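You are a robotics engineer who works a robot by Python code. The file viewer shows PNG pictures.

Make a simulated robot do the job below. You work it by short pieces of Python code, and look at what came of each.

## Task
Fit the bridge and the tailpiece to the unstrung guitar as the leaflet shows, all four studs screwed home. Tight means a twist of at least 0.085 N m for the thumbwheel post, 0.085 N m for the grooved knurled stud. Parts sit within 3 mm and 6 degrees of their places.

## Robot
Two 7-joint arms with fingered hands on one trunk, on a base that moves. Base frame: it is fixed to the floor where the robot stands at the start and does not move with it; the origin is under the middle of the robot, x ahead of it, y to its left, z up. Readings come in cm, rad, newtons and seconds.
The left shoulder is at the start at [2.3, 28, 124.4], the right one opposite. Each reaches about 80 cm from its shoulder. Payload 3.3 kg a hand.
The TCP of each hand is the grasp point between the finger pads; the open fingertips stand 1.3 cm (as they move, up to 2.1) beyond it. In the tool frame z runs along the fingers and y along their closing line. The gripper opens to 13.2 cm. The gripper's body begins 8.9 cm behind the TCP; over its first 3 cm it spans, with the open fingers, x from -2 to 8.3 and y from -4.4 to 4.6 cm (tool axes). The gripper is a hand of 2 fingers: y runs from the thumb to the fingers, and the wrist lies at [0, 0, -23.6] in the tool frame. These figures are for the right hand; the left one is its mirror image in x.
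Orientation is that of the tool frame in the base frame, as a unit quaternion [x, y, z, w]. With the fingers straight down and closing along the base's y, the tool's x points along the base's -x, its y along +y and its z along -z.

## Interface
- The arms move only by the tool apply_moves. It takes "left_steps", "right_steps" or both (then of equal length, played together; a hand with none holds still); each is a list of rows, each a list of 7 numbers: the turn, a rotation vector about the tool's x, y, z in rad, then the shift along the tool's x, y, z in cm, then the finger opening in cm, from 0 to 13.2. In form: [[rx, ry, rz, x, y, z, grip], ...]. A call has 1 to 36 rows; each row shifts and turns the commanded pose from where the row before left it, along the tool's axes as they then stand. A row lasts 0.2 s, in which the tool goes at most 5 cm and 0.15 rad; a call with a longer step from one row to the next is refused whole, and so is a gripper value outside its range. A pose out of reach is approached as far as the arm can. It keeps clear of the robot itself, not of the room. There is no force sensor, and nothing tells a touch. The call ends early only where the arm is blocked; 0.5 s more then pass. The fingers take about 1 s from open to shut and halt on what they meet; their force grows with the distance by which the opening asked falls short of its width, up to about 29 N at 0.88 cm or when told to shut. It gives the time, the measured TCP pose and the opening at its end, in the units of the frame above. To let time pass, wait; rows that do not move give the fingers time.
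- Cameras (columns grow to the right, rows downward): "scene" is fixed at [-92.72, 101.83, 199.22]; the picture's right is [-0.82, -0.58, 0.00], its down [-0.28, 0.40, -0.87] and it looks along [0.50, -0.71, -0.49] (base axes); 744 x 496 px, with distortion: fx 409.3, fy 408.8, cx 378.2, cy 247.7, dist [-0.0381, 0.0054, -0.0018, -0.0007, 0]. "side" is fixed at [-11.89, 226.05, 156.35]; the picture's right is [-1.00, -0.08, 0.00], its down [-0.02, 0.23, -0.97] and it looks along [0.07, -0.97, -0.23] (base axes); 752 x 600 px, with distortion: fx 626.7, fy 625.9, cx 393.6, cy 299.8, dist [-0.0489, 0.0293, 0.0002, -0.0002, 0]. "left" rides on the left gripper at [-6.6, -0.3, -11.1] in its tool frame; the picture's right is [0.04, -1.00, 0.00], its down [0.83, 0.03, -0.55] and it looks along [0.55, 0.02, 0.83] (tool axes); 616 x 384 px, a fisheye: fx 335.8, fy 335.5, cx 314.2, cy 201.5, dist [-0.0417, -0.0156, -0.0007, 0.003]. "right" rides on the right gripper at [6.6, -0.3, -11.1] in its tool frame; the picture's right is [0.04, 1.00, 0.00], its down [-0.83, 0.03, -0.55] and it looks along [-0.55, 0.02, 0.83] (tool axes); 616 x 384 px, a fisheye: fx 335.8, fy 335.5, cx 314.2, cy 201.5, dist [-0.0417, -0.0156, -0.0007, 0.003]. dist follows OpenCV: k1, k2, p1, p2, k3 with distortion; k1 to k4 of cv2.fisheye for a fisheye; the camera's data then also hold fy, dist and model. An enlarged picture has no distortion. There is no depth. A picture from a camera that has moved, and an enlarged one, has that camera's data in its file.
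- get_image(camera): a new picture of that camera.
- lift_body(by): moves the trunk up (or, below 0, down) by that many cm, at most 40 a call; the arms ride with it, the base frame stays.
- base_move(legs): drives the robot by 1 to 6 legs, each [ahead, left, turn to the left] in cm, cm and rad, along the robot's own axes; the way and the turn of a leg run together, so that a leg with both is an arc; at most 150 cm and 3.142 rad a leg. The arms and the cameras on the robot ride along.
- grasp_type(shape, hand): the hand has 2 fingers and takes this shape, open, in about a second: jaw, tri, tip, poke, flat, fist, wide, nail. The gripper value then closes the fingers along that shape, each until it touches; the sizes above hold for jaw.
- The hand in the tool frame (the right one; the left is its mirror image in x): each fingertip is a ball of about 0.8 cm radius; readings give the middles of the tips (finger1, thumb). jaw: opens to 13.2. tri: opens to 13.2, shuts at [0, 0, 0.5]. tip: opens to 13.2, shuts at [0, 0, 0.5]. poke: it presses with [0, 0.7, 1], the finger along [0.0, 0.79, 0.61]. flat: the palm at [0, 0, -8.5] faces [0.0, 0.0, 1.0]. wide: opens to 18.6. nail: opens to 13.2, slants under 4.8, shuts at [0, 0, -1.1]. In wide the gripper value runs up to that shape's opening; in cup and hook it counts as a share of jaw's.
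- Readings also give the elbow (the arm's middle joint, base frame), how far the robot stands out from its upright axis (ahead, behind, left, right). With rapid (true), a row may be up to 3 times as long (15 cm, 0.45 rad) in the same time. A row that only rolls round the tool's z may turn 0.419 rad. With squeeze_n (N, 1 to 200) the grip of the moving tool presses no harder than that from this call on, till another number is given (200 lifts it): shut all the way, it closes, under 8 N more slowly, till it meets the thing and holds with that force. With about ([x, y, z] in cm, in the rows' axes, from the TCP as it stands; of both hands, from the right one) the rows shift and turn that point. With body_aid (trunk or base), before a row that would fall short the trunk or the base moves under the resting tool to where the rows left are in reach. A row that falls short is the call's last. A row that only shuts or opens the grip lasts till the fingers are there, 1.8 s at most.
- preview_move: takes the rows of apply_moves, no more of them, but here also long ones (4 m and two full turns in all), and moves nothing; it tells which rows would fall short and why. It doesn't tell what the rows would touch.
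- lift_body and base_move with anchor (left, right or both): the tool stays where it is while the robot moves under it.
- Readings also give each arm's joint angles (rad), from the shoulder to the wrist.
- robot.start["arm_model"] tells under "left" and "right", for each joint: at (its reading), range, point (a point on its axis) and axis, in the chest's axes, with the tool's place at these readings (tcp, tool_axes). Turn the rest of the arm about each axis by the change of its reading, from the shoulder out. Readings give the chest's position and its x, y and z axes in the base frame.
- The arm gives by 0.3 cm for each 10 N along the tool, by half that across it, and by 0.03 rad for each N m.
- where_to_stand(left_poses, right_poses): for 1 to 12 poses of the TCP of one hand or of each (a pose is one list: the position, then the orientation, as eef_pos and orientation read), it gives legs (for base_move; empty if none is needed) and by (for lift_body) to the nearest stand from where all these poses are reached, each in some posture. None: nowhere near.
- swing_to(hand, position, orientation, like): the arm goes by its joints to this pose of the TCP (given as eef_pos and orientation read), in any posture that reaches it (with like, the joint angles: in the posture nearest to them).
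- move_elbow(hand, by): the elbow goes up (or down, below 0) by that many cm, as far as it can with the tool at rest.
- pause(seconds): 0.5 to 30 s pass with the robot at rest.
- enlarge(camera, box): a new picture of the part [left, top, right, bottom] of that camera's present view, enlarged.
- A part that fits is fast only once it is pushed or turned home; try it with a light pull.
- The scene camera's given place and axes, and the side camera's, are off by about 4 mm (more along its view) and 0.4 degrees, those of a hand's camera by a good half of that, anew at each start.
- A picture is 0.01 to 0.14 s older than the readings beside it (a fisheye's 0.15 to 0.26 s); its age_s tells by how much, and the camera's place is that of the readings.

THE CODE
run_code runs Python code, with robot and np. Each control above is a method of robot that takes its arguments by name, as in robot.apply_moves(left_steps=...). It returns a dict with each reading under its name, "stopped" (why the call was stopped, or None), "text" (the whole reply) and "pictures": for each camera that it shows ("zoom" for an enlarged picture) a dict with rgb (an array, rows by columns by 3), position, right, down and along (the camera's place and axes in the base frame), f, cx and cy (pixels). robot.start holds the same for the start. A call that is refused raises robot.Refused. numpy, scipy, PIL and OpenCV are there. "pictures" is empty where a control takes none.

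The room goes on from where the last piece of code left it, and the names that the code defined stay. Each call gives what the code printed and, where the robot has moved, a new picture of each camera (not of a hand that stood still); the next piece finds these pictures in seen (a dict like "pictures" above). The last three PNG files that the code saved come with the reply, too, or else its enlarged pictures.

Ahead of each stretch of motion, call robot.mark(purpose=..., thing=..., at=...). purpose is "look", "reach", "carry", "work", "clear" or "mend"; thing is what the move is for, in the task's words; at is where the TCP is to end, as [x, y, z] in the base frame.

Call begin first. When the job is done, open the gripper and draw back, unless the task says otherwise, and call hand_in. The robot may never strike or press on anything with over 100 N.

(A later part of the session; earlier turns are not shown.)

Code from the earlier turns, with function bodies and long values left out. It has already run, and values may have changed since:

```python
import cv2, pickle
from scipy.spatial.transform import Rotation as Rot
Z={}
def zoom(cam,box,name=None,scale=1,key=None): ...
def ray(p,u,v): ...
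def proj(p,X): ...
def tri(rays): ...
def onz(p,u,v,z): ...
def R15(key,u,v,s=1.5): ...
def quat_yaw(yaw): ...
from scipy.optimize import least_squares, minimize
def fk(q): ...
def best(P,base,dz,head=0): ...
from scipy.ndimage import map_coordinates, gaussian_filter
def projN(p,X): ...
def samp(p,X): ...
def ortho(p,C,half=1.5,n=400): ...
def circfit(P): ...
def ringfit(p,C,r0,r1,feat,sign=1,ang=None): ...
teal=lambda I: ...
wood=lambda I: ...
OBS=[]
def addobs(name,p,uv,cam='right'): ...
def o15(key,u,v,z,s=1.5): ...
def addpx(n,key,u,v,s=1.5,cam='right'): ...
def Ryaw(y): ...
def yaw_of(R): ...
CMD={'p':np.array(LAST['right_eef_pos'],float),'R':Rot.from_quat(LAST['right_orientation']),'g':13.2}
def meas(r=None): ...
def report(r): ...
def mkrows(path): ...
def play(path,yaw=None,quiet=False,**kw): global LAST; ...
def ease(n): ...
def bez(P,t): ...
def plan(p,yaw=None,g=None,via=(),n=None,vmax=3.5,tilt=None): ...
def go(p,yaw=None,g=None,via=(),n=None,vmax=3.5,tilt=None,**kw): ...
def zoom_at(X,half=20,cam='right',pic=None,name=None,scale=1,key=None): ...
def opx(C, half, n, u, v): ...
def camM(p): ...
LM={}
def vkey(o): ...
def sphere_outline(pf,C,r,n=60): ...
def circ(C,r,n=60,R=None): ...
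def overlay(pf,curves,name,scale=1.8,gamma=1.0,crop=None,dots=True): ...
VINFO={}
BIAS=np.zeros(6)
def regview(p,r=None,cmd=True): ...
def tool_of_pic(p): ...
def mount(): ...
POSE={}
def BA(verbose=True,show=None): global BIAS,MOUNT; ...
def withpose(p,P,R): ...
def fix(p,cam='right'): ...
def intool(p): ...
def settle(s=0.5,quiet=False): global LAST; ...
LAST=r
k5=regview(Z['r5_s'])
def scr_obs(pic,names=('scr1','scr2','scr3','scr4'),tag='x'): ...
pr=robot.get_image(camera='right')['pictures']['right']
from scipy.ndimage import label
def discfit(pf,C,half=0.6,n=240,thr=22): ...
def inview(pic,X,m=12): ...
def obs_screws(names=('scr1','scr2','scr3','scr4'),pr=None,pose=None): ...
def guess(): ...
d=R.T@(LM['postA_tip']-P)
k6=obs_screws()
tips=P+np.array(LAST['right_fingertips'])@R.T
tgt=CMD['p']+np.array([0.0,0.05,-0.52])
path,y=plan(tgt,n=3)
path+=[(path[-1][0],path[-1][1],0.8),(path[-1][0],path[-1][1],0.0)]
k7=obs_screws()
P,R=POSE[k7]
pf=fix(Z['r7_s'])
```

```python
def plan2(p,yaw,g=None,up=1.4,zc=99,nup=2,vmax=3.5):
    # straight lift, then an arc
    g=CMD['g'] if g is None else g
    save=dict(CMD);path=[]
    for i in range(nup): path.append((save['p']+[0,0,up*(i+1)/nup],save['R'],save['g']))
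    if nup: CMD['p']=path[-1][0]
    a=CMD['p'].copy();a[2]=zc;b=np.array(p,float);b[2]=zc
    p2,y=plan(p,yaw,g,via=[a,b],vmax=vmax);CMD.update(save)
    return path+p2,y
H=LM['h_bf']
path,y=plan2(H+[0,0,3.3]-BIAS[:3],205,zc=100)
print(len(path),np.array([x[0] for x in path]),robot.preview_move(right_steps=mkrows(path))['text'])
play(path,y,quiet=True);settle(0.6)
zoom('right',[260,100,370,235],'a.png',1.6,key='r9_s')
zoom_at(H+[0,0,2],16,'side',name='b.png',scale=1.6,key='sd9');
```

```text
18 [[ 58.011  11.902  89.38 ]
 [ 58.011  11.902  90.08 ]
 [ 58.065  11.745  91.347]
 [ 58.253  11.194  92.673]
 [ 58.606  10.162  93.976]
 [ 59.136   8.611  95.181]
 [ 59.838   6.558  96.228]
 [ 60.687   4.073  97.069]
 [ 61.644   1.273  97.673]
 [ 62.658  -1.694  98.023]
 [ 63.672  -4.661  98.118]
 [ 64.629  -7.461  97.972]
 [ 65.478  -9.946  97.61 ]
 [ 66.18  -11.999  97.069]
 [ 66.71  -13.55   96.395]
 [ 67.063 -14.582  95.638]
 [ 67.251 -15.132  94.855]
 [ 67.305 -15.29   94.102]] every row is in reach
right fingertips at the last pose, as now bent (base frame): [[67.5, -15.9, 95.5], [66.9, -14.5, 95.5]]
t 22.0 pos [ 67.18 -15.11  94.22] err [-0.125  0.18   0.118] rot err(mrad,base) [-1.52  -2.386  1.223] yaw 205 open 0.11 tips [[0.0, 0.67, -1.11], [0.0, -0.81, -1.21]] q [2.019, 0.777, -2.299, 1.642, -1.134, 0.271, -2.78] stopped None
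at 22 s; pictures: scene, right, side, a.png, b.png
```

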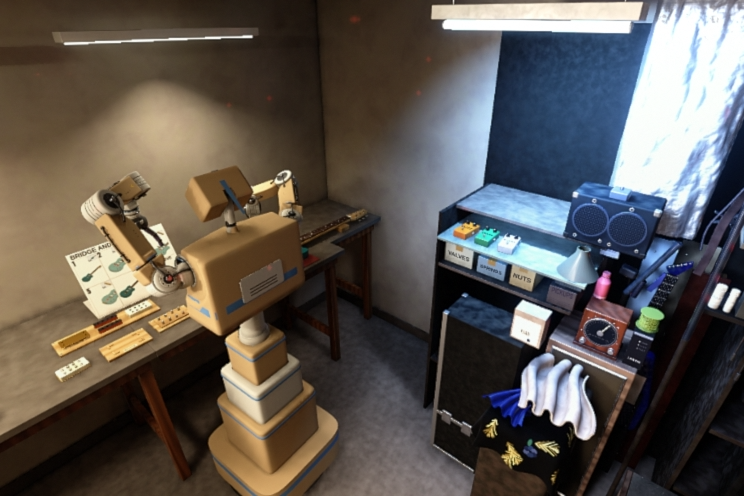

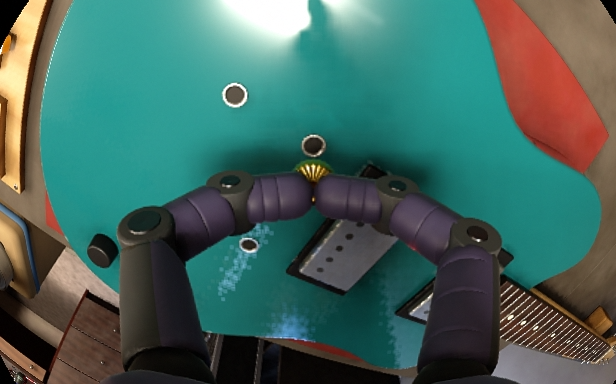

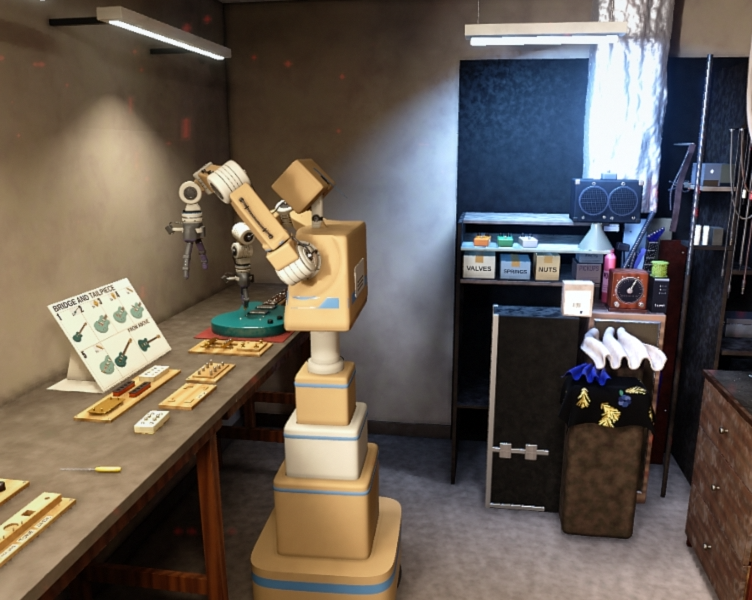

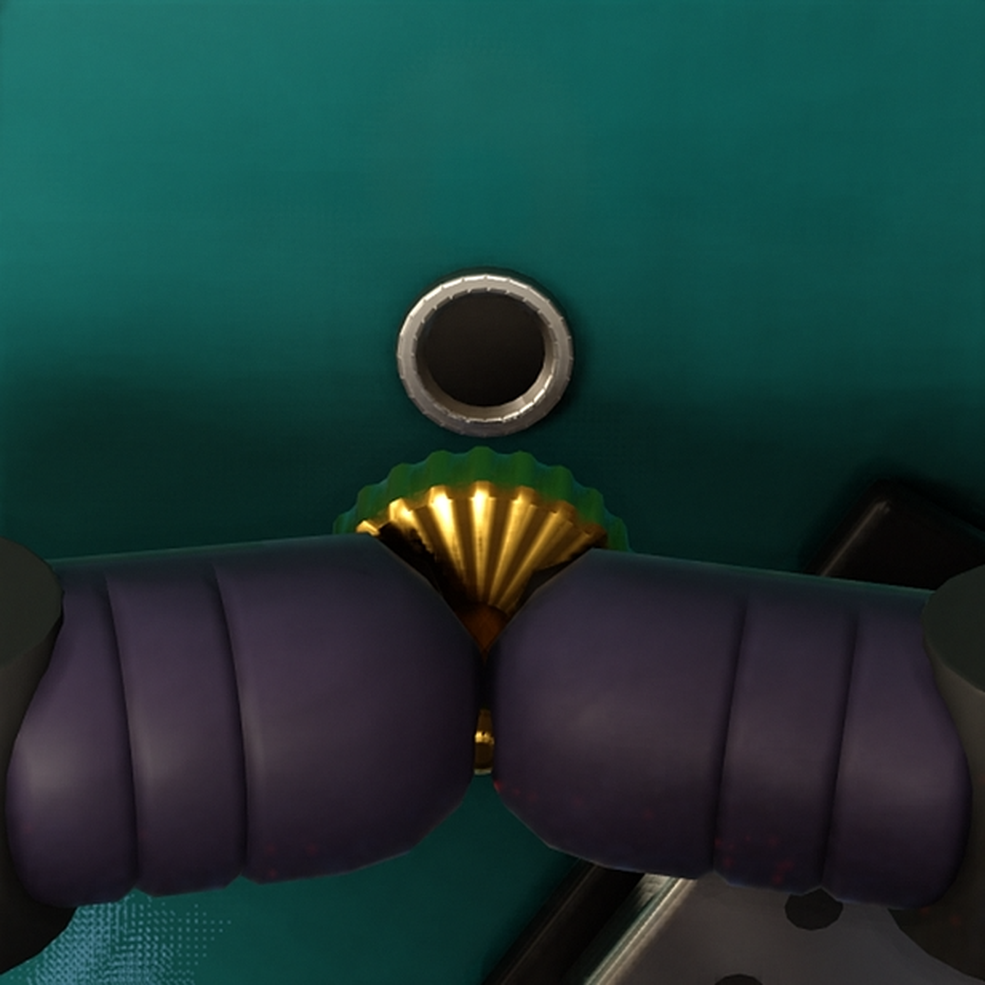

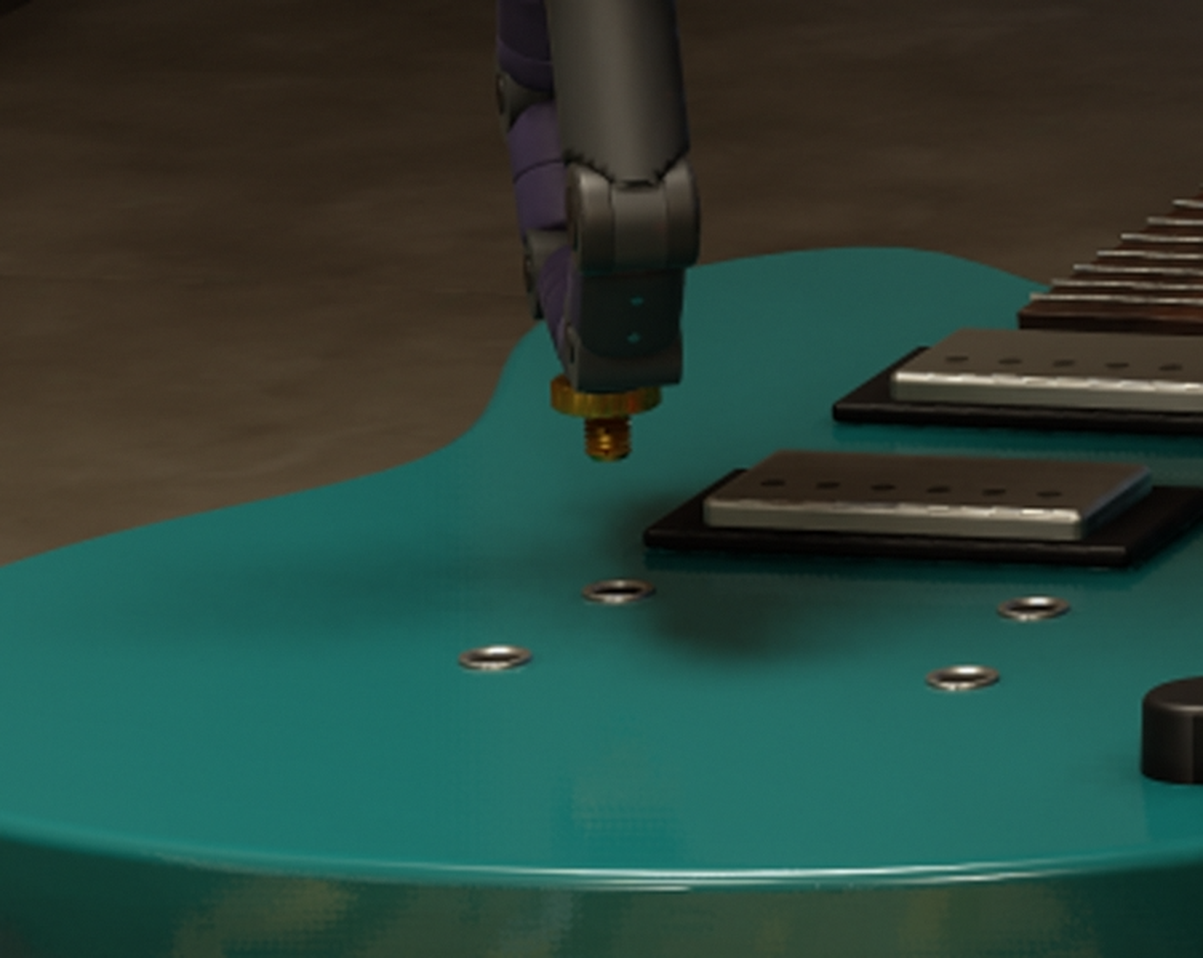

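```python
def obs_holes(names,pr=None,pose=None,tag=None,angs={}):
    pr=pr or robot.get_image(camera='right')['pictures']['right']
    regview(pr);pose=pose or guess();ims=[]
    for n in names:
        if not inview(withpose(pr,*pose),LM[n]): continue
        p=zoom_at(LM[n],30,pic=withpose(pr,*pose));pf=withpose(p,*pose)
        if tag: Z[tag+n]=p
        C,r,e=ringfit(pf,LM[n],0.35,0.85,teal,ang=angs.get(n))
        ok=0.57<r<0.66 and e<0.015
        print(n,C-LM[n],round(r,3),round(e,4),ok)
        if ok: addobs(n,p,projN(pf,C))
    return vkey((None,'right',pr))
k9=obs_holes(['h_bf','h_tf','h_bn'],tag='r9')
for n,uv in dict(h_bf=(618.5,590.5),h_tf=(494.5,657.5),h_bn=(1033,607.5),h_tn=(962.5,677.5)).items(): addpx(n,'sd9',*uv,1.6,'side')
BA(show=['h_bf','h_tf','h_bn','h_tn'])
P,R=POSE[k9];print('hole in tool',R.T@(LM['h_bf']-P))
def postcurves(C,Rp=None,n=40):
    # C: centre of wheel's underside
    Rp=Rp or Rot.identity();up=Rp.apply([0,0,1.])
    return [circ(C,0.9,n,Rp),circ(C+0.5*up,0.9,n,Rp),C+1.63*up,circ(C-0.9*up,0.35,12,Rp)]
C=P+R@np.array([0,0,0.15])
overlay(fix(Z['r9_s']),postcurves(C)+[circ(LM['h_bf'],0.6)],'a.png',3.2,0.7,crop=(560,480,1400,1600))
overlay(fix(Z['sd9'],'side'),postcurves(C,n=16)+[circ(LM['h_bf'],0.6,16)],'b.png',4.8,0.7,crop=(1400,950,2300,1950));
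```

```text
h_bf [-0.032 -0.07   0.   ] 0.603 0.0042 True
h_tf [-0.007 -0.09   0.   ] 0.6 0.0018 True
h_bn [ 0.021 -0.047  0.   ] 0.619 0.0191 False
h_bf [ 67.15  -15.211  90.855] [0.04  0.038 0.075] maxres 0.025 5
h_bn [ 59.769 -14.678  90.853] [0.042 0.04  0.075] maxres 0.018 4
h_tf [ 67.874 -10.755  90.851] [0.037 0.034 0.073] maxres 0.012 5
h_tn [ 59.688 -10.163  90.857] [0.039 0.036 0.072] maxres 0.015 4
mount [-0.023  0.077 -0.293] [ 0.628 -2.517  4.553] sd [0.036 0.036 0.059] [1.453 1.652 1.52 ] bias [-0.162  0.108  0.072] [ 0.929 -0.131 -0.595] cost 47.1 95
 view [57.89  12.127 91.713] -cmd [-0.169  0.172  0.113] [ 2.009 -0.815 -0.959]
 view [57.832 11.966 88.777] -cmd [-0.179  0.114  0.177] [ 0.551  0.185 -0.337]
 view [57.858 12.023 88.131] -cmd [-0.153  0.121  0.051] [ 1.812 -0.149 -0.725]
 view [ 67.205 -15.148  94.227] -cmd [-0.1    0.141  0.125] [ 1.14  -2.609  0.142]
hole in tool [-0.086  0.034  3.371]
at 22 s; pictures: a.png, b.png
```

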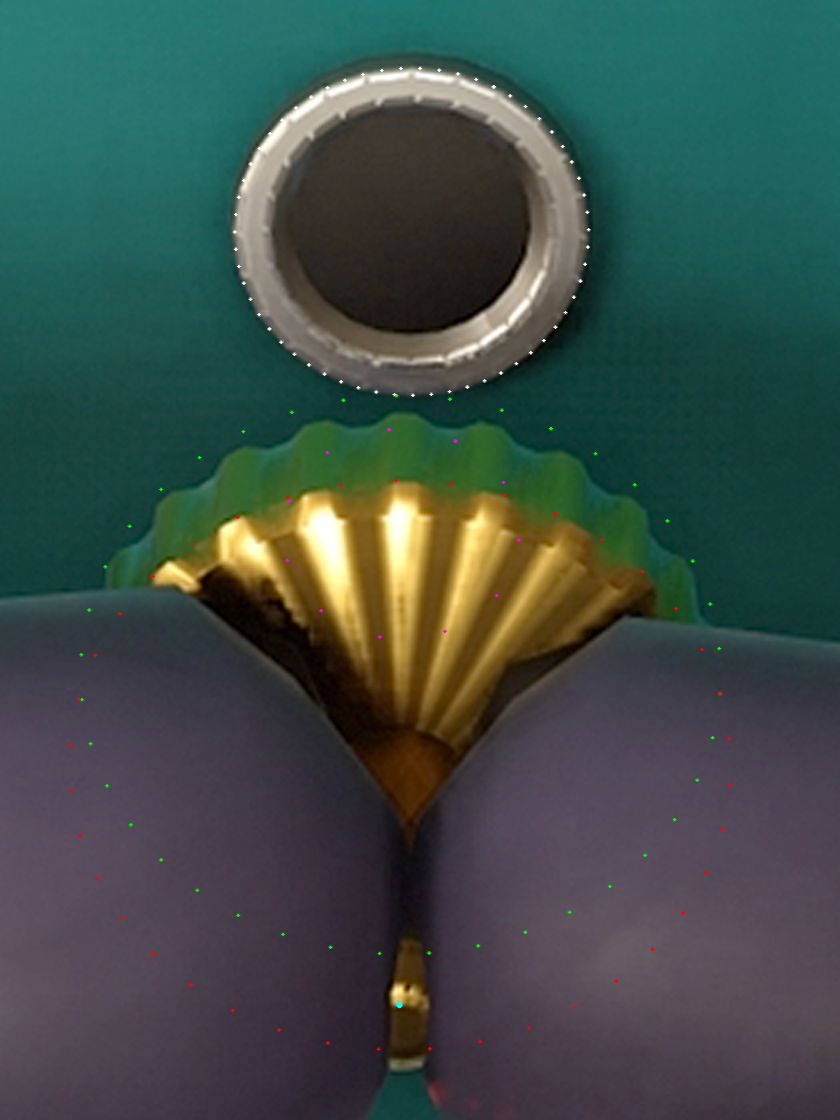

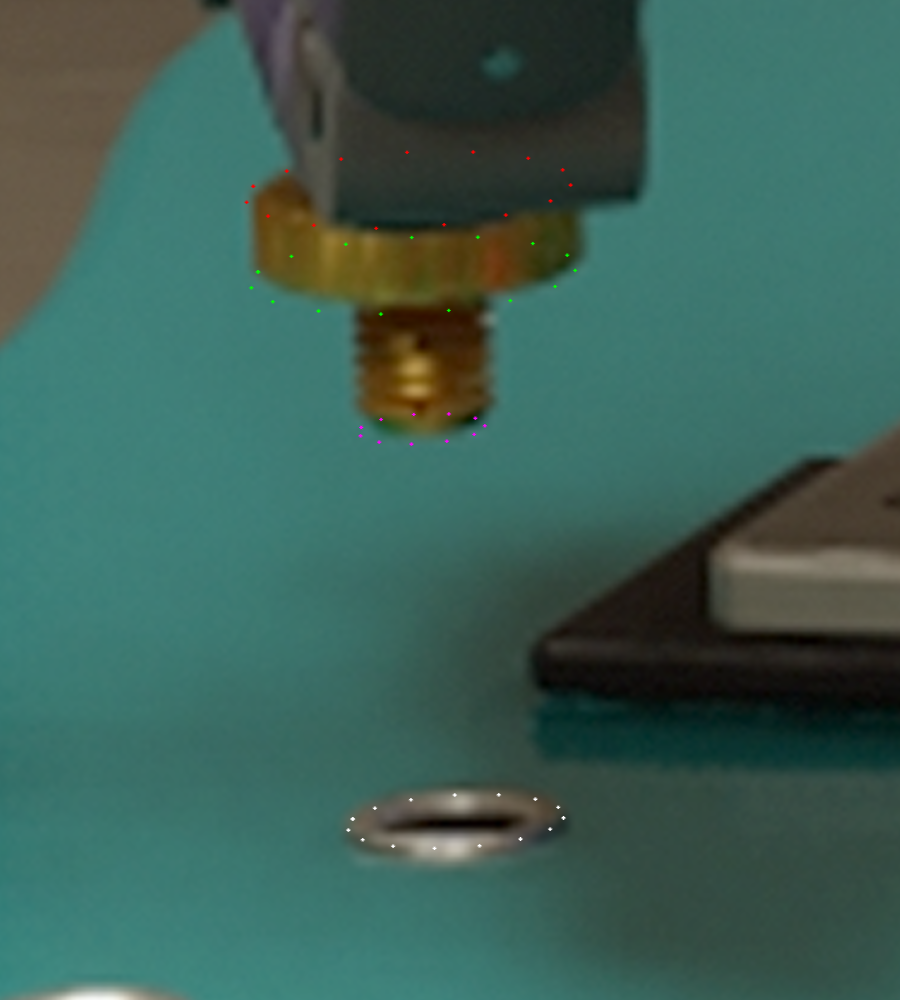

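```python
def PnP(k):
    # pose of one view from fixed landmarks
    obs=[o for o in OBS if o[1]=='right' and vkey(o)==k and o[0] in LM]
    return obs
def qloc(names,kind='holes',angs={},tag=None,pose=None):
    # quick localisation against known landmarks (nothing else refitted)
    pr=robot.get_image(camera='right')['pictures']['right']
    k=obs_holes(names,pr,pose,tag,angs) if kind=='holes' else obs_screws(names,pr,pose)
    obs=PnP(k);P0,R0=tool_of_pic(pr);Pg,Rg=guess();tm,Mm=mount();E=VINFO[k]['eef']
    def res(x):
        P=P0+x[:3];R=Rot.from_rotvec(x[3:]).as_matrix()@R0;out=[]
        for o in obs:
            c=(R@Mm).T@(LM[o[0]]-P-R@tm);D=np.array([(o[3][0]-o[2]['cx'])/o[2]['f'],(o[3][1]-o[2]['cy'])/o[2]['f'],1]);D/=np.linalg.norm(D)
            out.append((c-D*(c@D))/0.012)
        out+=[x[:3]/0.07,x[3:]/0.002,(P-E)/0.07,(P-Pg)/0.12,Rot.from_matrix(R@Rg.T).as_rotvec()/0.004]
        return np.concatenate(out)
    s=least_squares(res,np.zeros(6));P=P0+s.x[:3];R=Rot.from_rotvec(s.x[3:]).as_matrix()@R0;POSE[k]=(P,R)
    print('pose',P,'-cmd',P-CMD['p'],(Rot.from_matrix(R)*CMD['R'].inv()).as_rotvec()*1000,'n',len(obs),'cost',round(s.cost,1))
    return P,R
P,R=POSE[k9];H=LM['h_bf']
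tipT=np.array([-0.03,0.01,1.0])
d=H+[0,0,0.25]-(P+R@tipT);print(d)
go(CMD['p']+d,n=4,quiet=True);settle(0.6)
P,R=qloc(['h_tf','h_bn']);print('tip-hole',P+R@tipT-H)
zoom_at(H+[0,0,1],12,'side',key='sd10')
overlay(fix(Z['sd10'],'side'),[P+R@tipT,H],'b.png',3.2,0.7,crop=(700,600,1800,1400));
zoom('right',[260,125,370,235],'a.png',1.6,key='r10_s');
```

```text
[-0.034 -0.042 -2.121]
t 23.7 pos [ 67.05 -15.14  92.03] err [-0.221  0.192  0.049] rot err(mrad,base) [-1.953 -0.433  1.223] yaw 205 open 0.11 tips [[0.0, 0.67, -1.11], [0.0, -0.81, -1.21]] q [1.962, 0.773, -2.302, 1.628, -1.094, 0.237, -2.78] stopped None
h_tf [ 0.039 -0.111  0.   ] 0.601 0.001 True
h_bn [ 0.03  -0.101  0.   ] 0.605 0.004 True
pose [ 67.083 -15.111  92.054] -cmd [-0.188  0.221  0.073] [1.092 0.317 1.557] n 2 cost 2.3
tip-hole [-0.091  0.079  0.199]
at 24 s; pictures: scene, right, side, b.png, a.png
```

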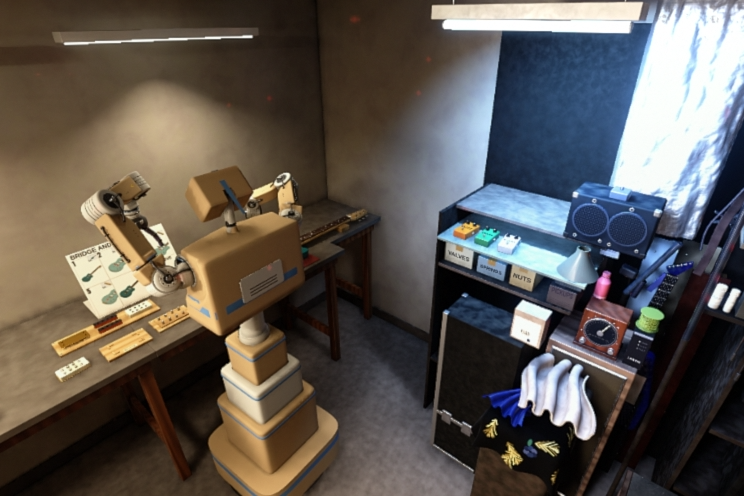

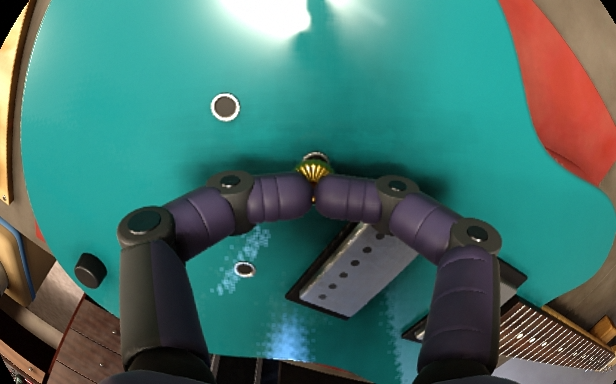

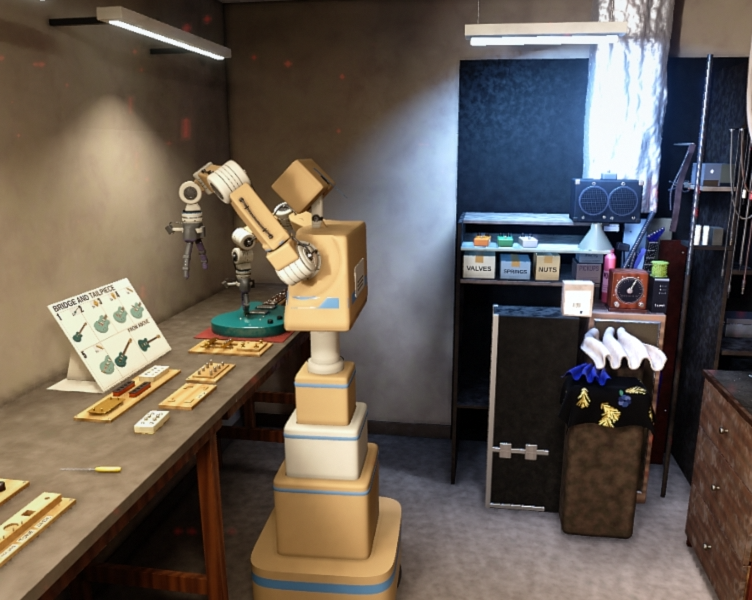

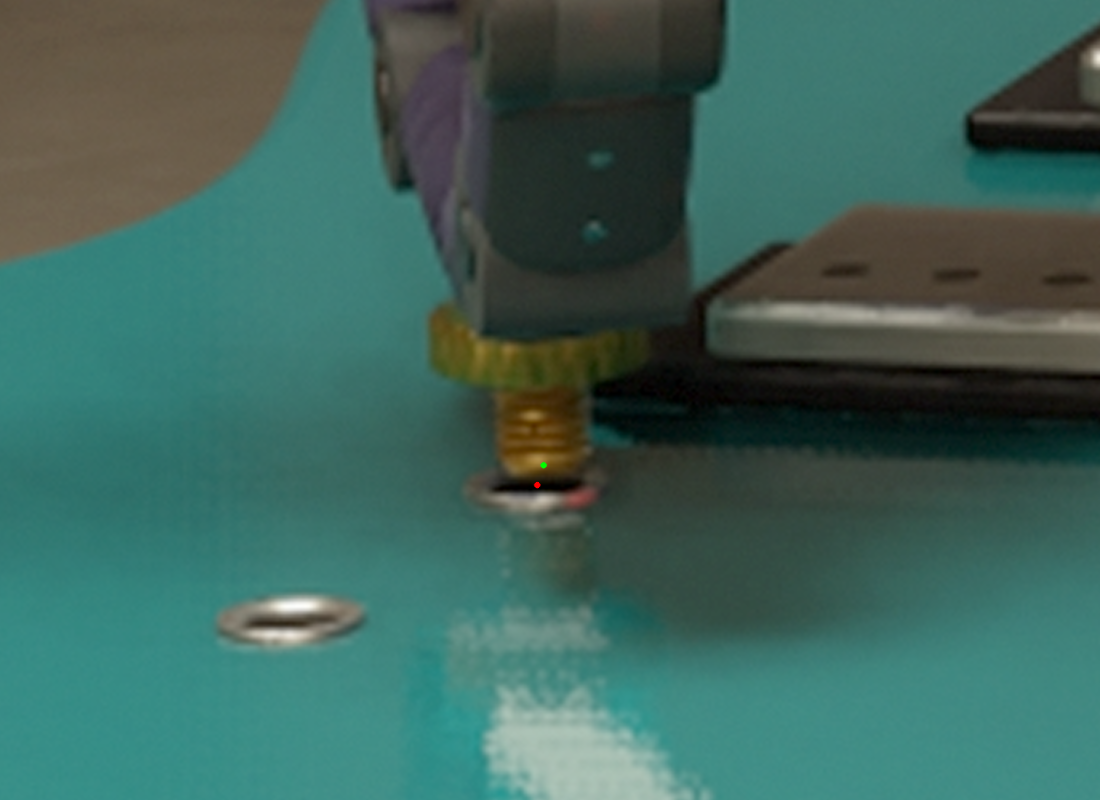

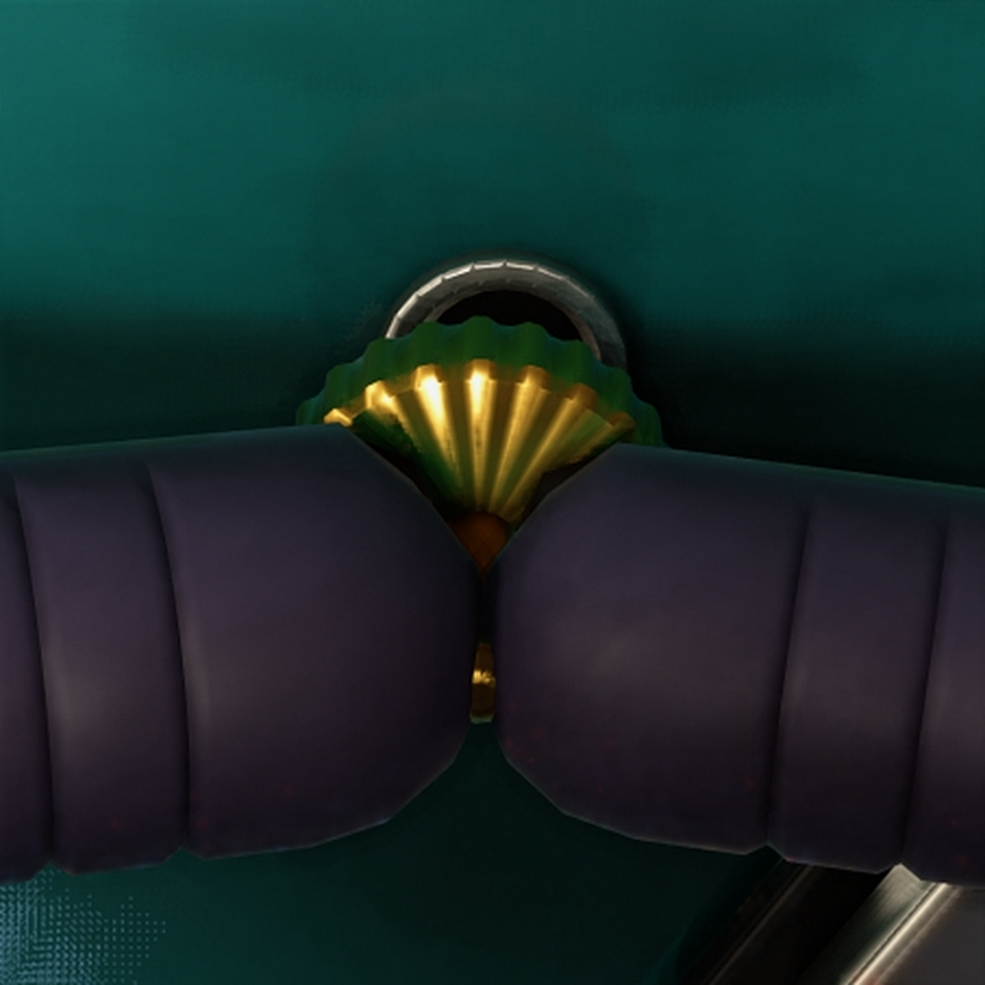

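```python
robot.mark(purpose="work",thing="thumbwheel post",at=[67.15,-15.2,91.0])
c=CMD['p'].copy();Rr=CMD['R']
play([(c+[0.08,-0.07,-0.05],Rr,0),(c+[0.08,-0.07,-0.25],Rr,0),(c+[0.08,-0.07,-0.5],Rr,0)],quiet=True);settle(0.6)
P,R=qloc(['h_tf','h_bn']);print('tip-hole',P+R@tipT-H)
def sideview(H,extra=(),name='b.png',key='sdx',dz=0.8):
    zoom_at(H+[0,0,dz],12,'side',key=key);pf=fix(Z[key],'side');u,v=(projN(pf,H+[0,0,dz])*3.2).astype(int)
    return overlay(pf,[H,*extra],name,3.2,0.7,crop=(u-550,v-400,u+550,v+400))
sideview(H,[P+R@tipT],key='sd11')
zoom('right',[260,125,370,235],'a.png',1.6,key='r11_s');
```

```text
t 25.2 pos [ 67.09 -15.34  91.66] err [-0.261  0.062  0.179] rot err(mrad,base) [-1.953 -0.433  1.223] yaw 205 open 0.12 tips [[0.0, 0.67, -1.11], [0.0, -0.81, -1.21]] q [1.951, 0.773, -2.304, 1.618, -1.086, 0.234, -2.787] stopped None
h_tf [ 0.059 -0.066  0.   ] 0.596 0.0021 True
h_bn [ 0.163 -0.007  0.   ] 0.617 0.0236 False
pose [ 67.174 -15.241  91.636] -cmd [-0.177  0.161  0.155] [ 0.864 -0.311  1.481] n 1 cost 3.3
tip-hole [ 0.001 -0.051 -0.219]
at 25 s; pictures: scene, right, side, b.png, a.png
```

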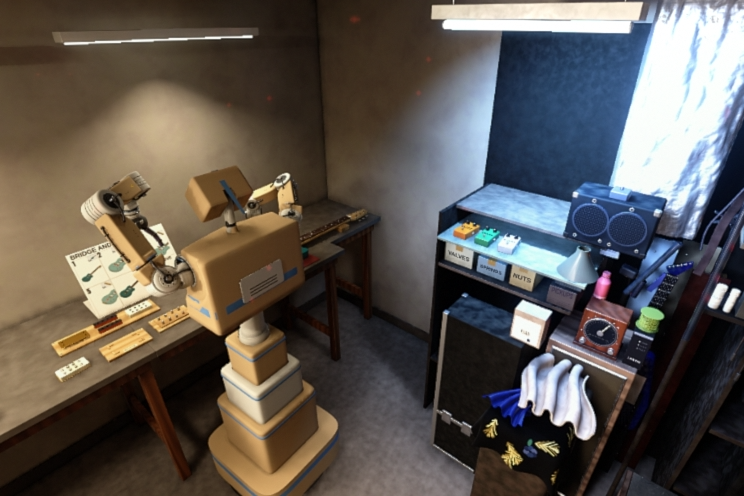

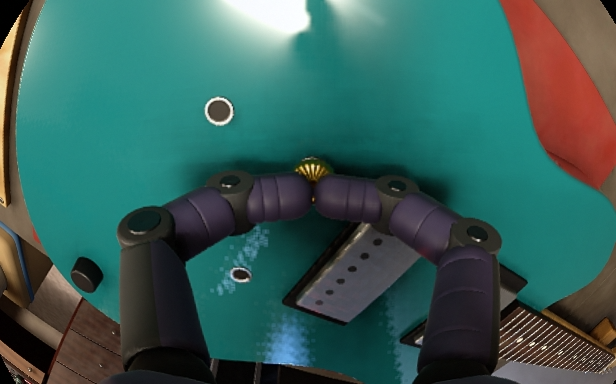

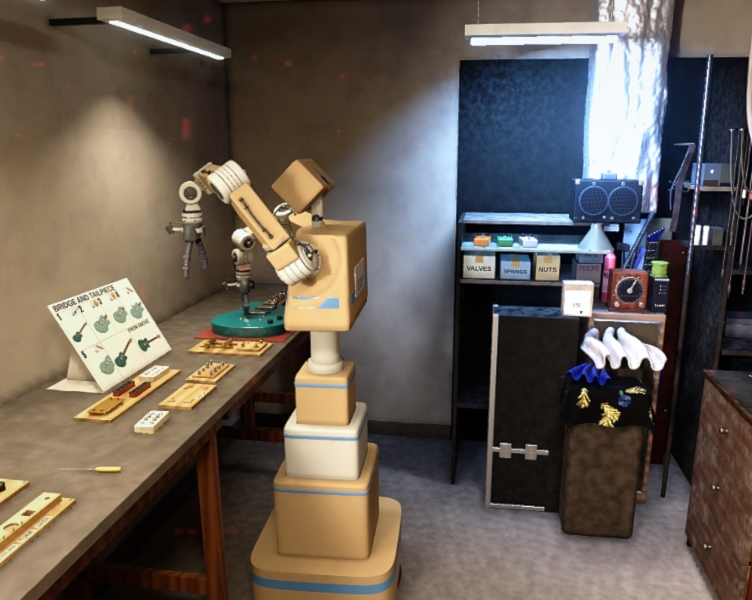

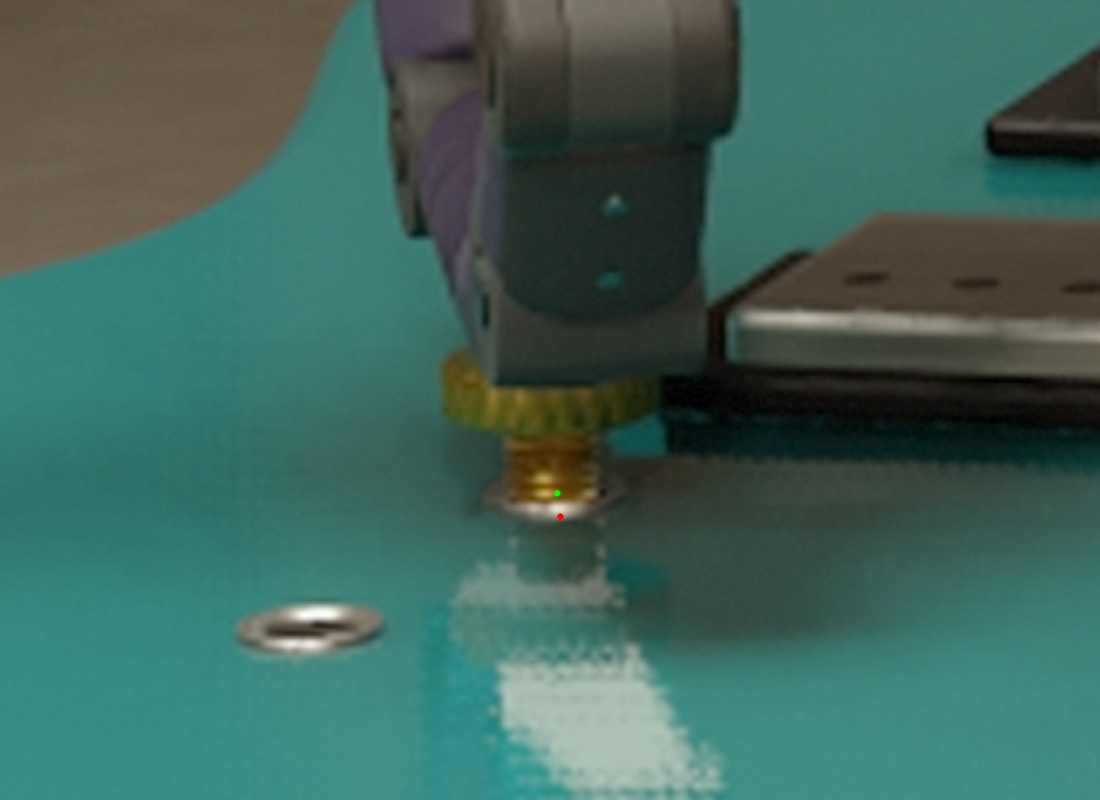

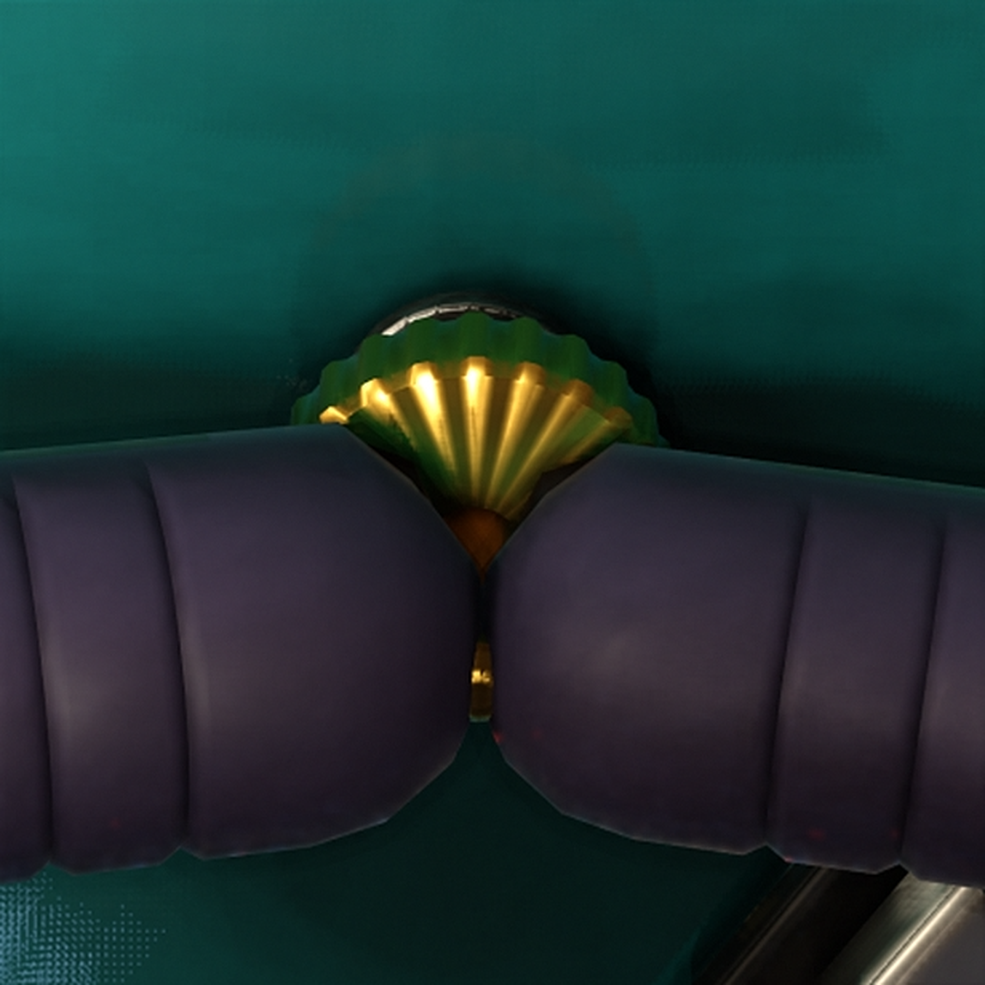

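```python
go(CMD['p']+[0,0.03,-0.27],n=2,quiet=True);settle(0.5)
P,R=qloc(['h_tf','h_bn'],angs={'h_bn':(-100,140)});print('tip-hole',P+R@tipT-H)
sideview(H,[P+R@tipT],key='sd12')
zoom('right',[260,125,370,235],'a.png',1.6,key='r12_s');
```

```text
t 26.3 pos [ 67.17 -15.16  91.56] err [-0.181  0.212  0.349] rot err(mrad,base) [ 0.433 -1.953  1.223] yaw 205 open 0.13 tips [[0.0, 0.67, -1.11], [0.0, -0.81, -1.21]] q [1.944, 0.77, -2.304, 1.613, -1.082, 0.232, -2.787] stopped None
h_tf [ 0.076 -0.102  0.   ] 0.591 0.0013 True
h_bn [ 0.28  -0.002  0.   ] 0.592 0.0285 False
pose [ 67.199 -15.185  91.467] -cmd [-0.152  0.186  0.256] [ 0.907 -2.253  0.948] n 1 cost 3.0
tip-hole [ 0.028  0.005 -0.388]
at 26 s; pictures: scene, side, b.png, a.png
```

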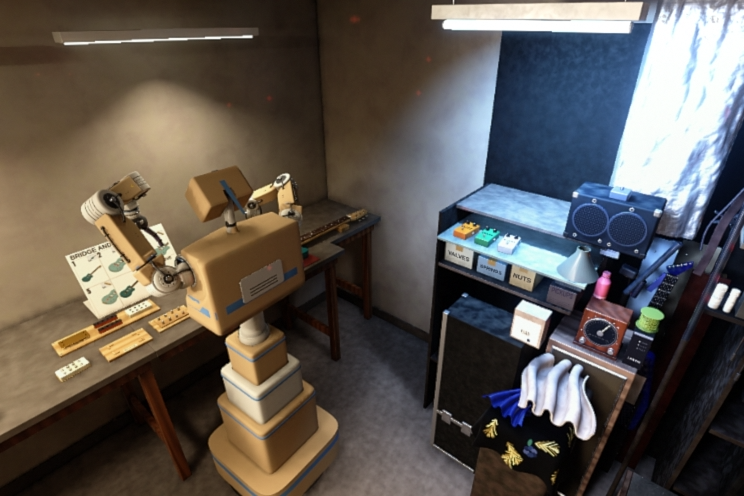

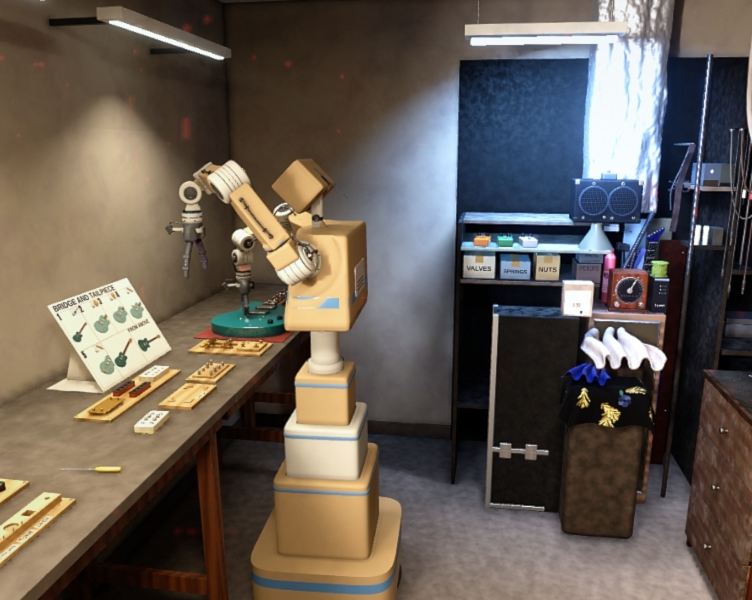

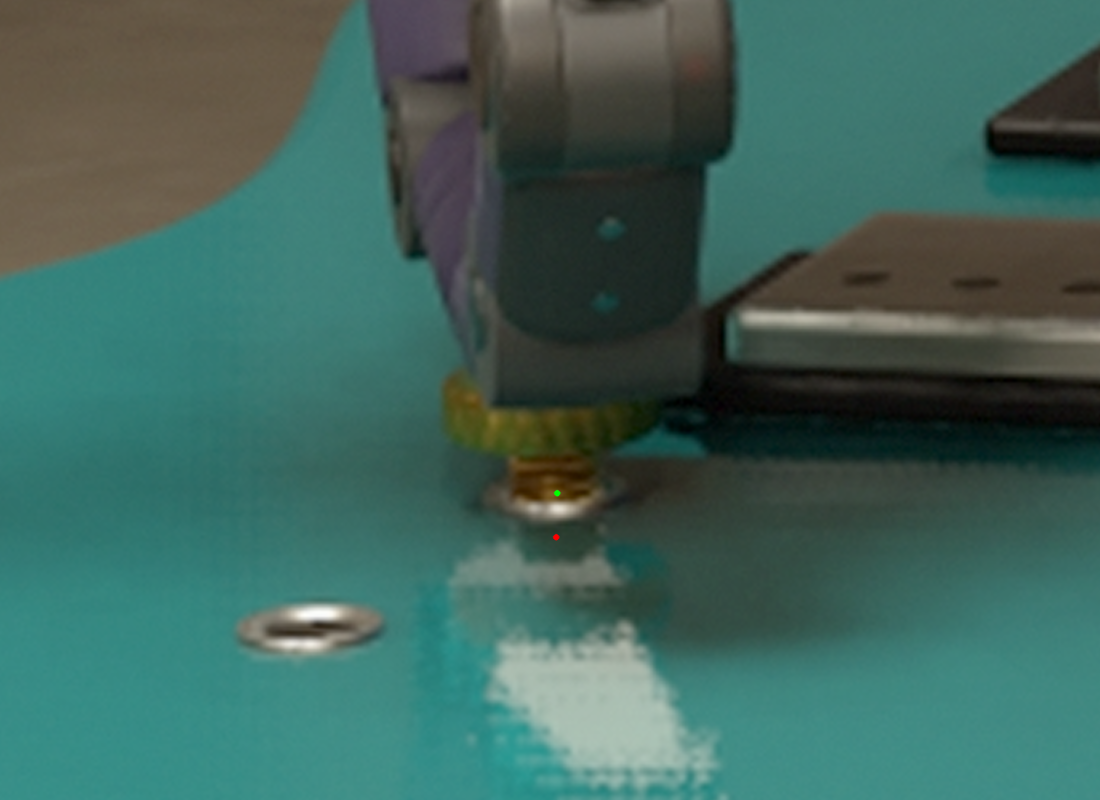

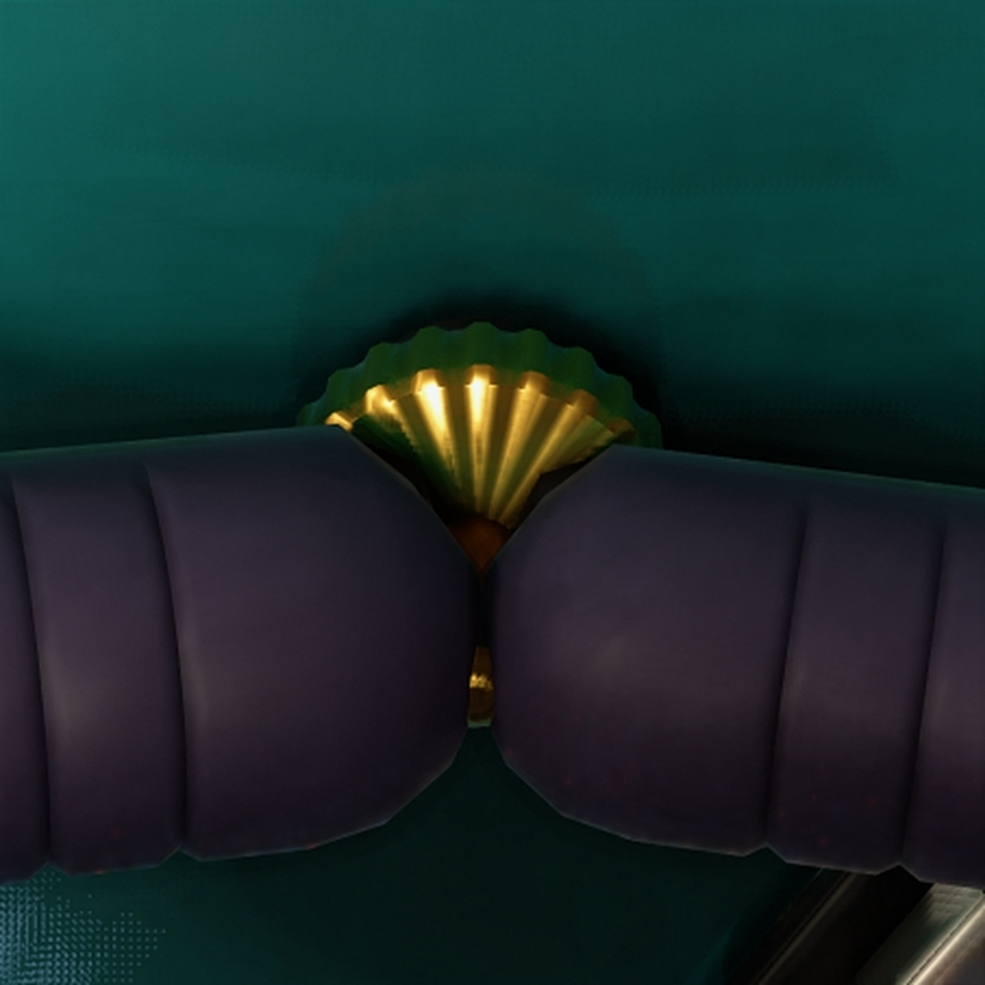

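```python
def rollpath(y0,y1,p,g,step=0.38):
    n=int(np.ceil(abs(np.radians(y1-y0))/step*1.12))
    while True:
        t=np.arange(1,n+1)/n; s=0.78*t+0.22*(3*t*t-2*t**3)
        if np.abs(np.diff(np.r_[0,s])).max()*abs(np.radians(y1-y0))<=step: break
        n+=1
    return [(np.array(p,float),Ryaw(y0+(y1-y0)*x),g) for x in s]
def stroke(y1,dz=0,g=None,dxy=(0,0),step=0.38,**kw):
    g=CMD['g'] if g is None else g;p=CMD['p']+[dxy[0],dxy[1],dz];y0=CMD['yaw'];path=[]
    if dz or any(dxy):
        y0=y0+np.sign(y1-y0)*7;path=[(p,Ryaw(y0),g)]
    return play(path+rollpath(y0,y1,p,g,step),y1,quiet=True,**kw)
stroke(90,dz=-0.06,step=0.3);settle(0.5)
P,R=qloc(['h_tf','h_bn','h_tn']);print('tip-hole',P+R@tipT-H)
sideview(H,[P+R@tipT],key='sd13')
zoom('right',[260,125,370,235],'a.png',1.6,key='r13_s');
```

```text
t 28.9 pos [ 67.17 -15.26  91.49] err [-0.181  0.112  0.339] rot err(mrad,base) [0.    2.829 0.   ] yaw 90 open 0.19 tips [[0.02, 0.8, -1.19], [0.01, -0.73, -1.39]] q [1.784, 0.831, -2.018, 1.562, -1.271, 0.134, -0.866] stopped None
h_tf [-0.018 -0.151  0.   ] 0.595 0.003 True
h_bn [ 0.118 -0.087  0.   ] 0.595 0.0012 True
h_tn [ 0.089 -0.044  0.   ] 0.658 0.0823 False
pose [ 67.196 -15.287  91.407] -cmd [-0.155  0.085  0.256] [ 1.248  0.798 -0.13 ] n 2 cost 3.4
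tip-hole [ 0.035 -0.044 -0.449]
at 29 s; pictures: scene, right, side, b.png, a.png
```

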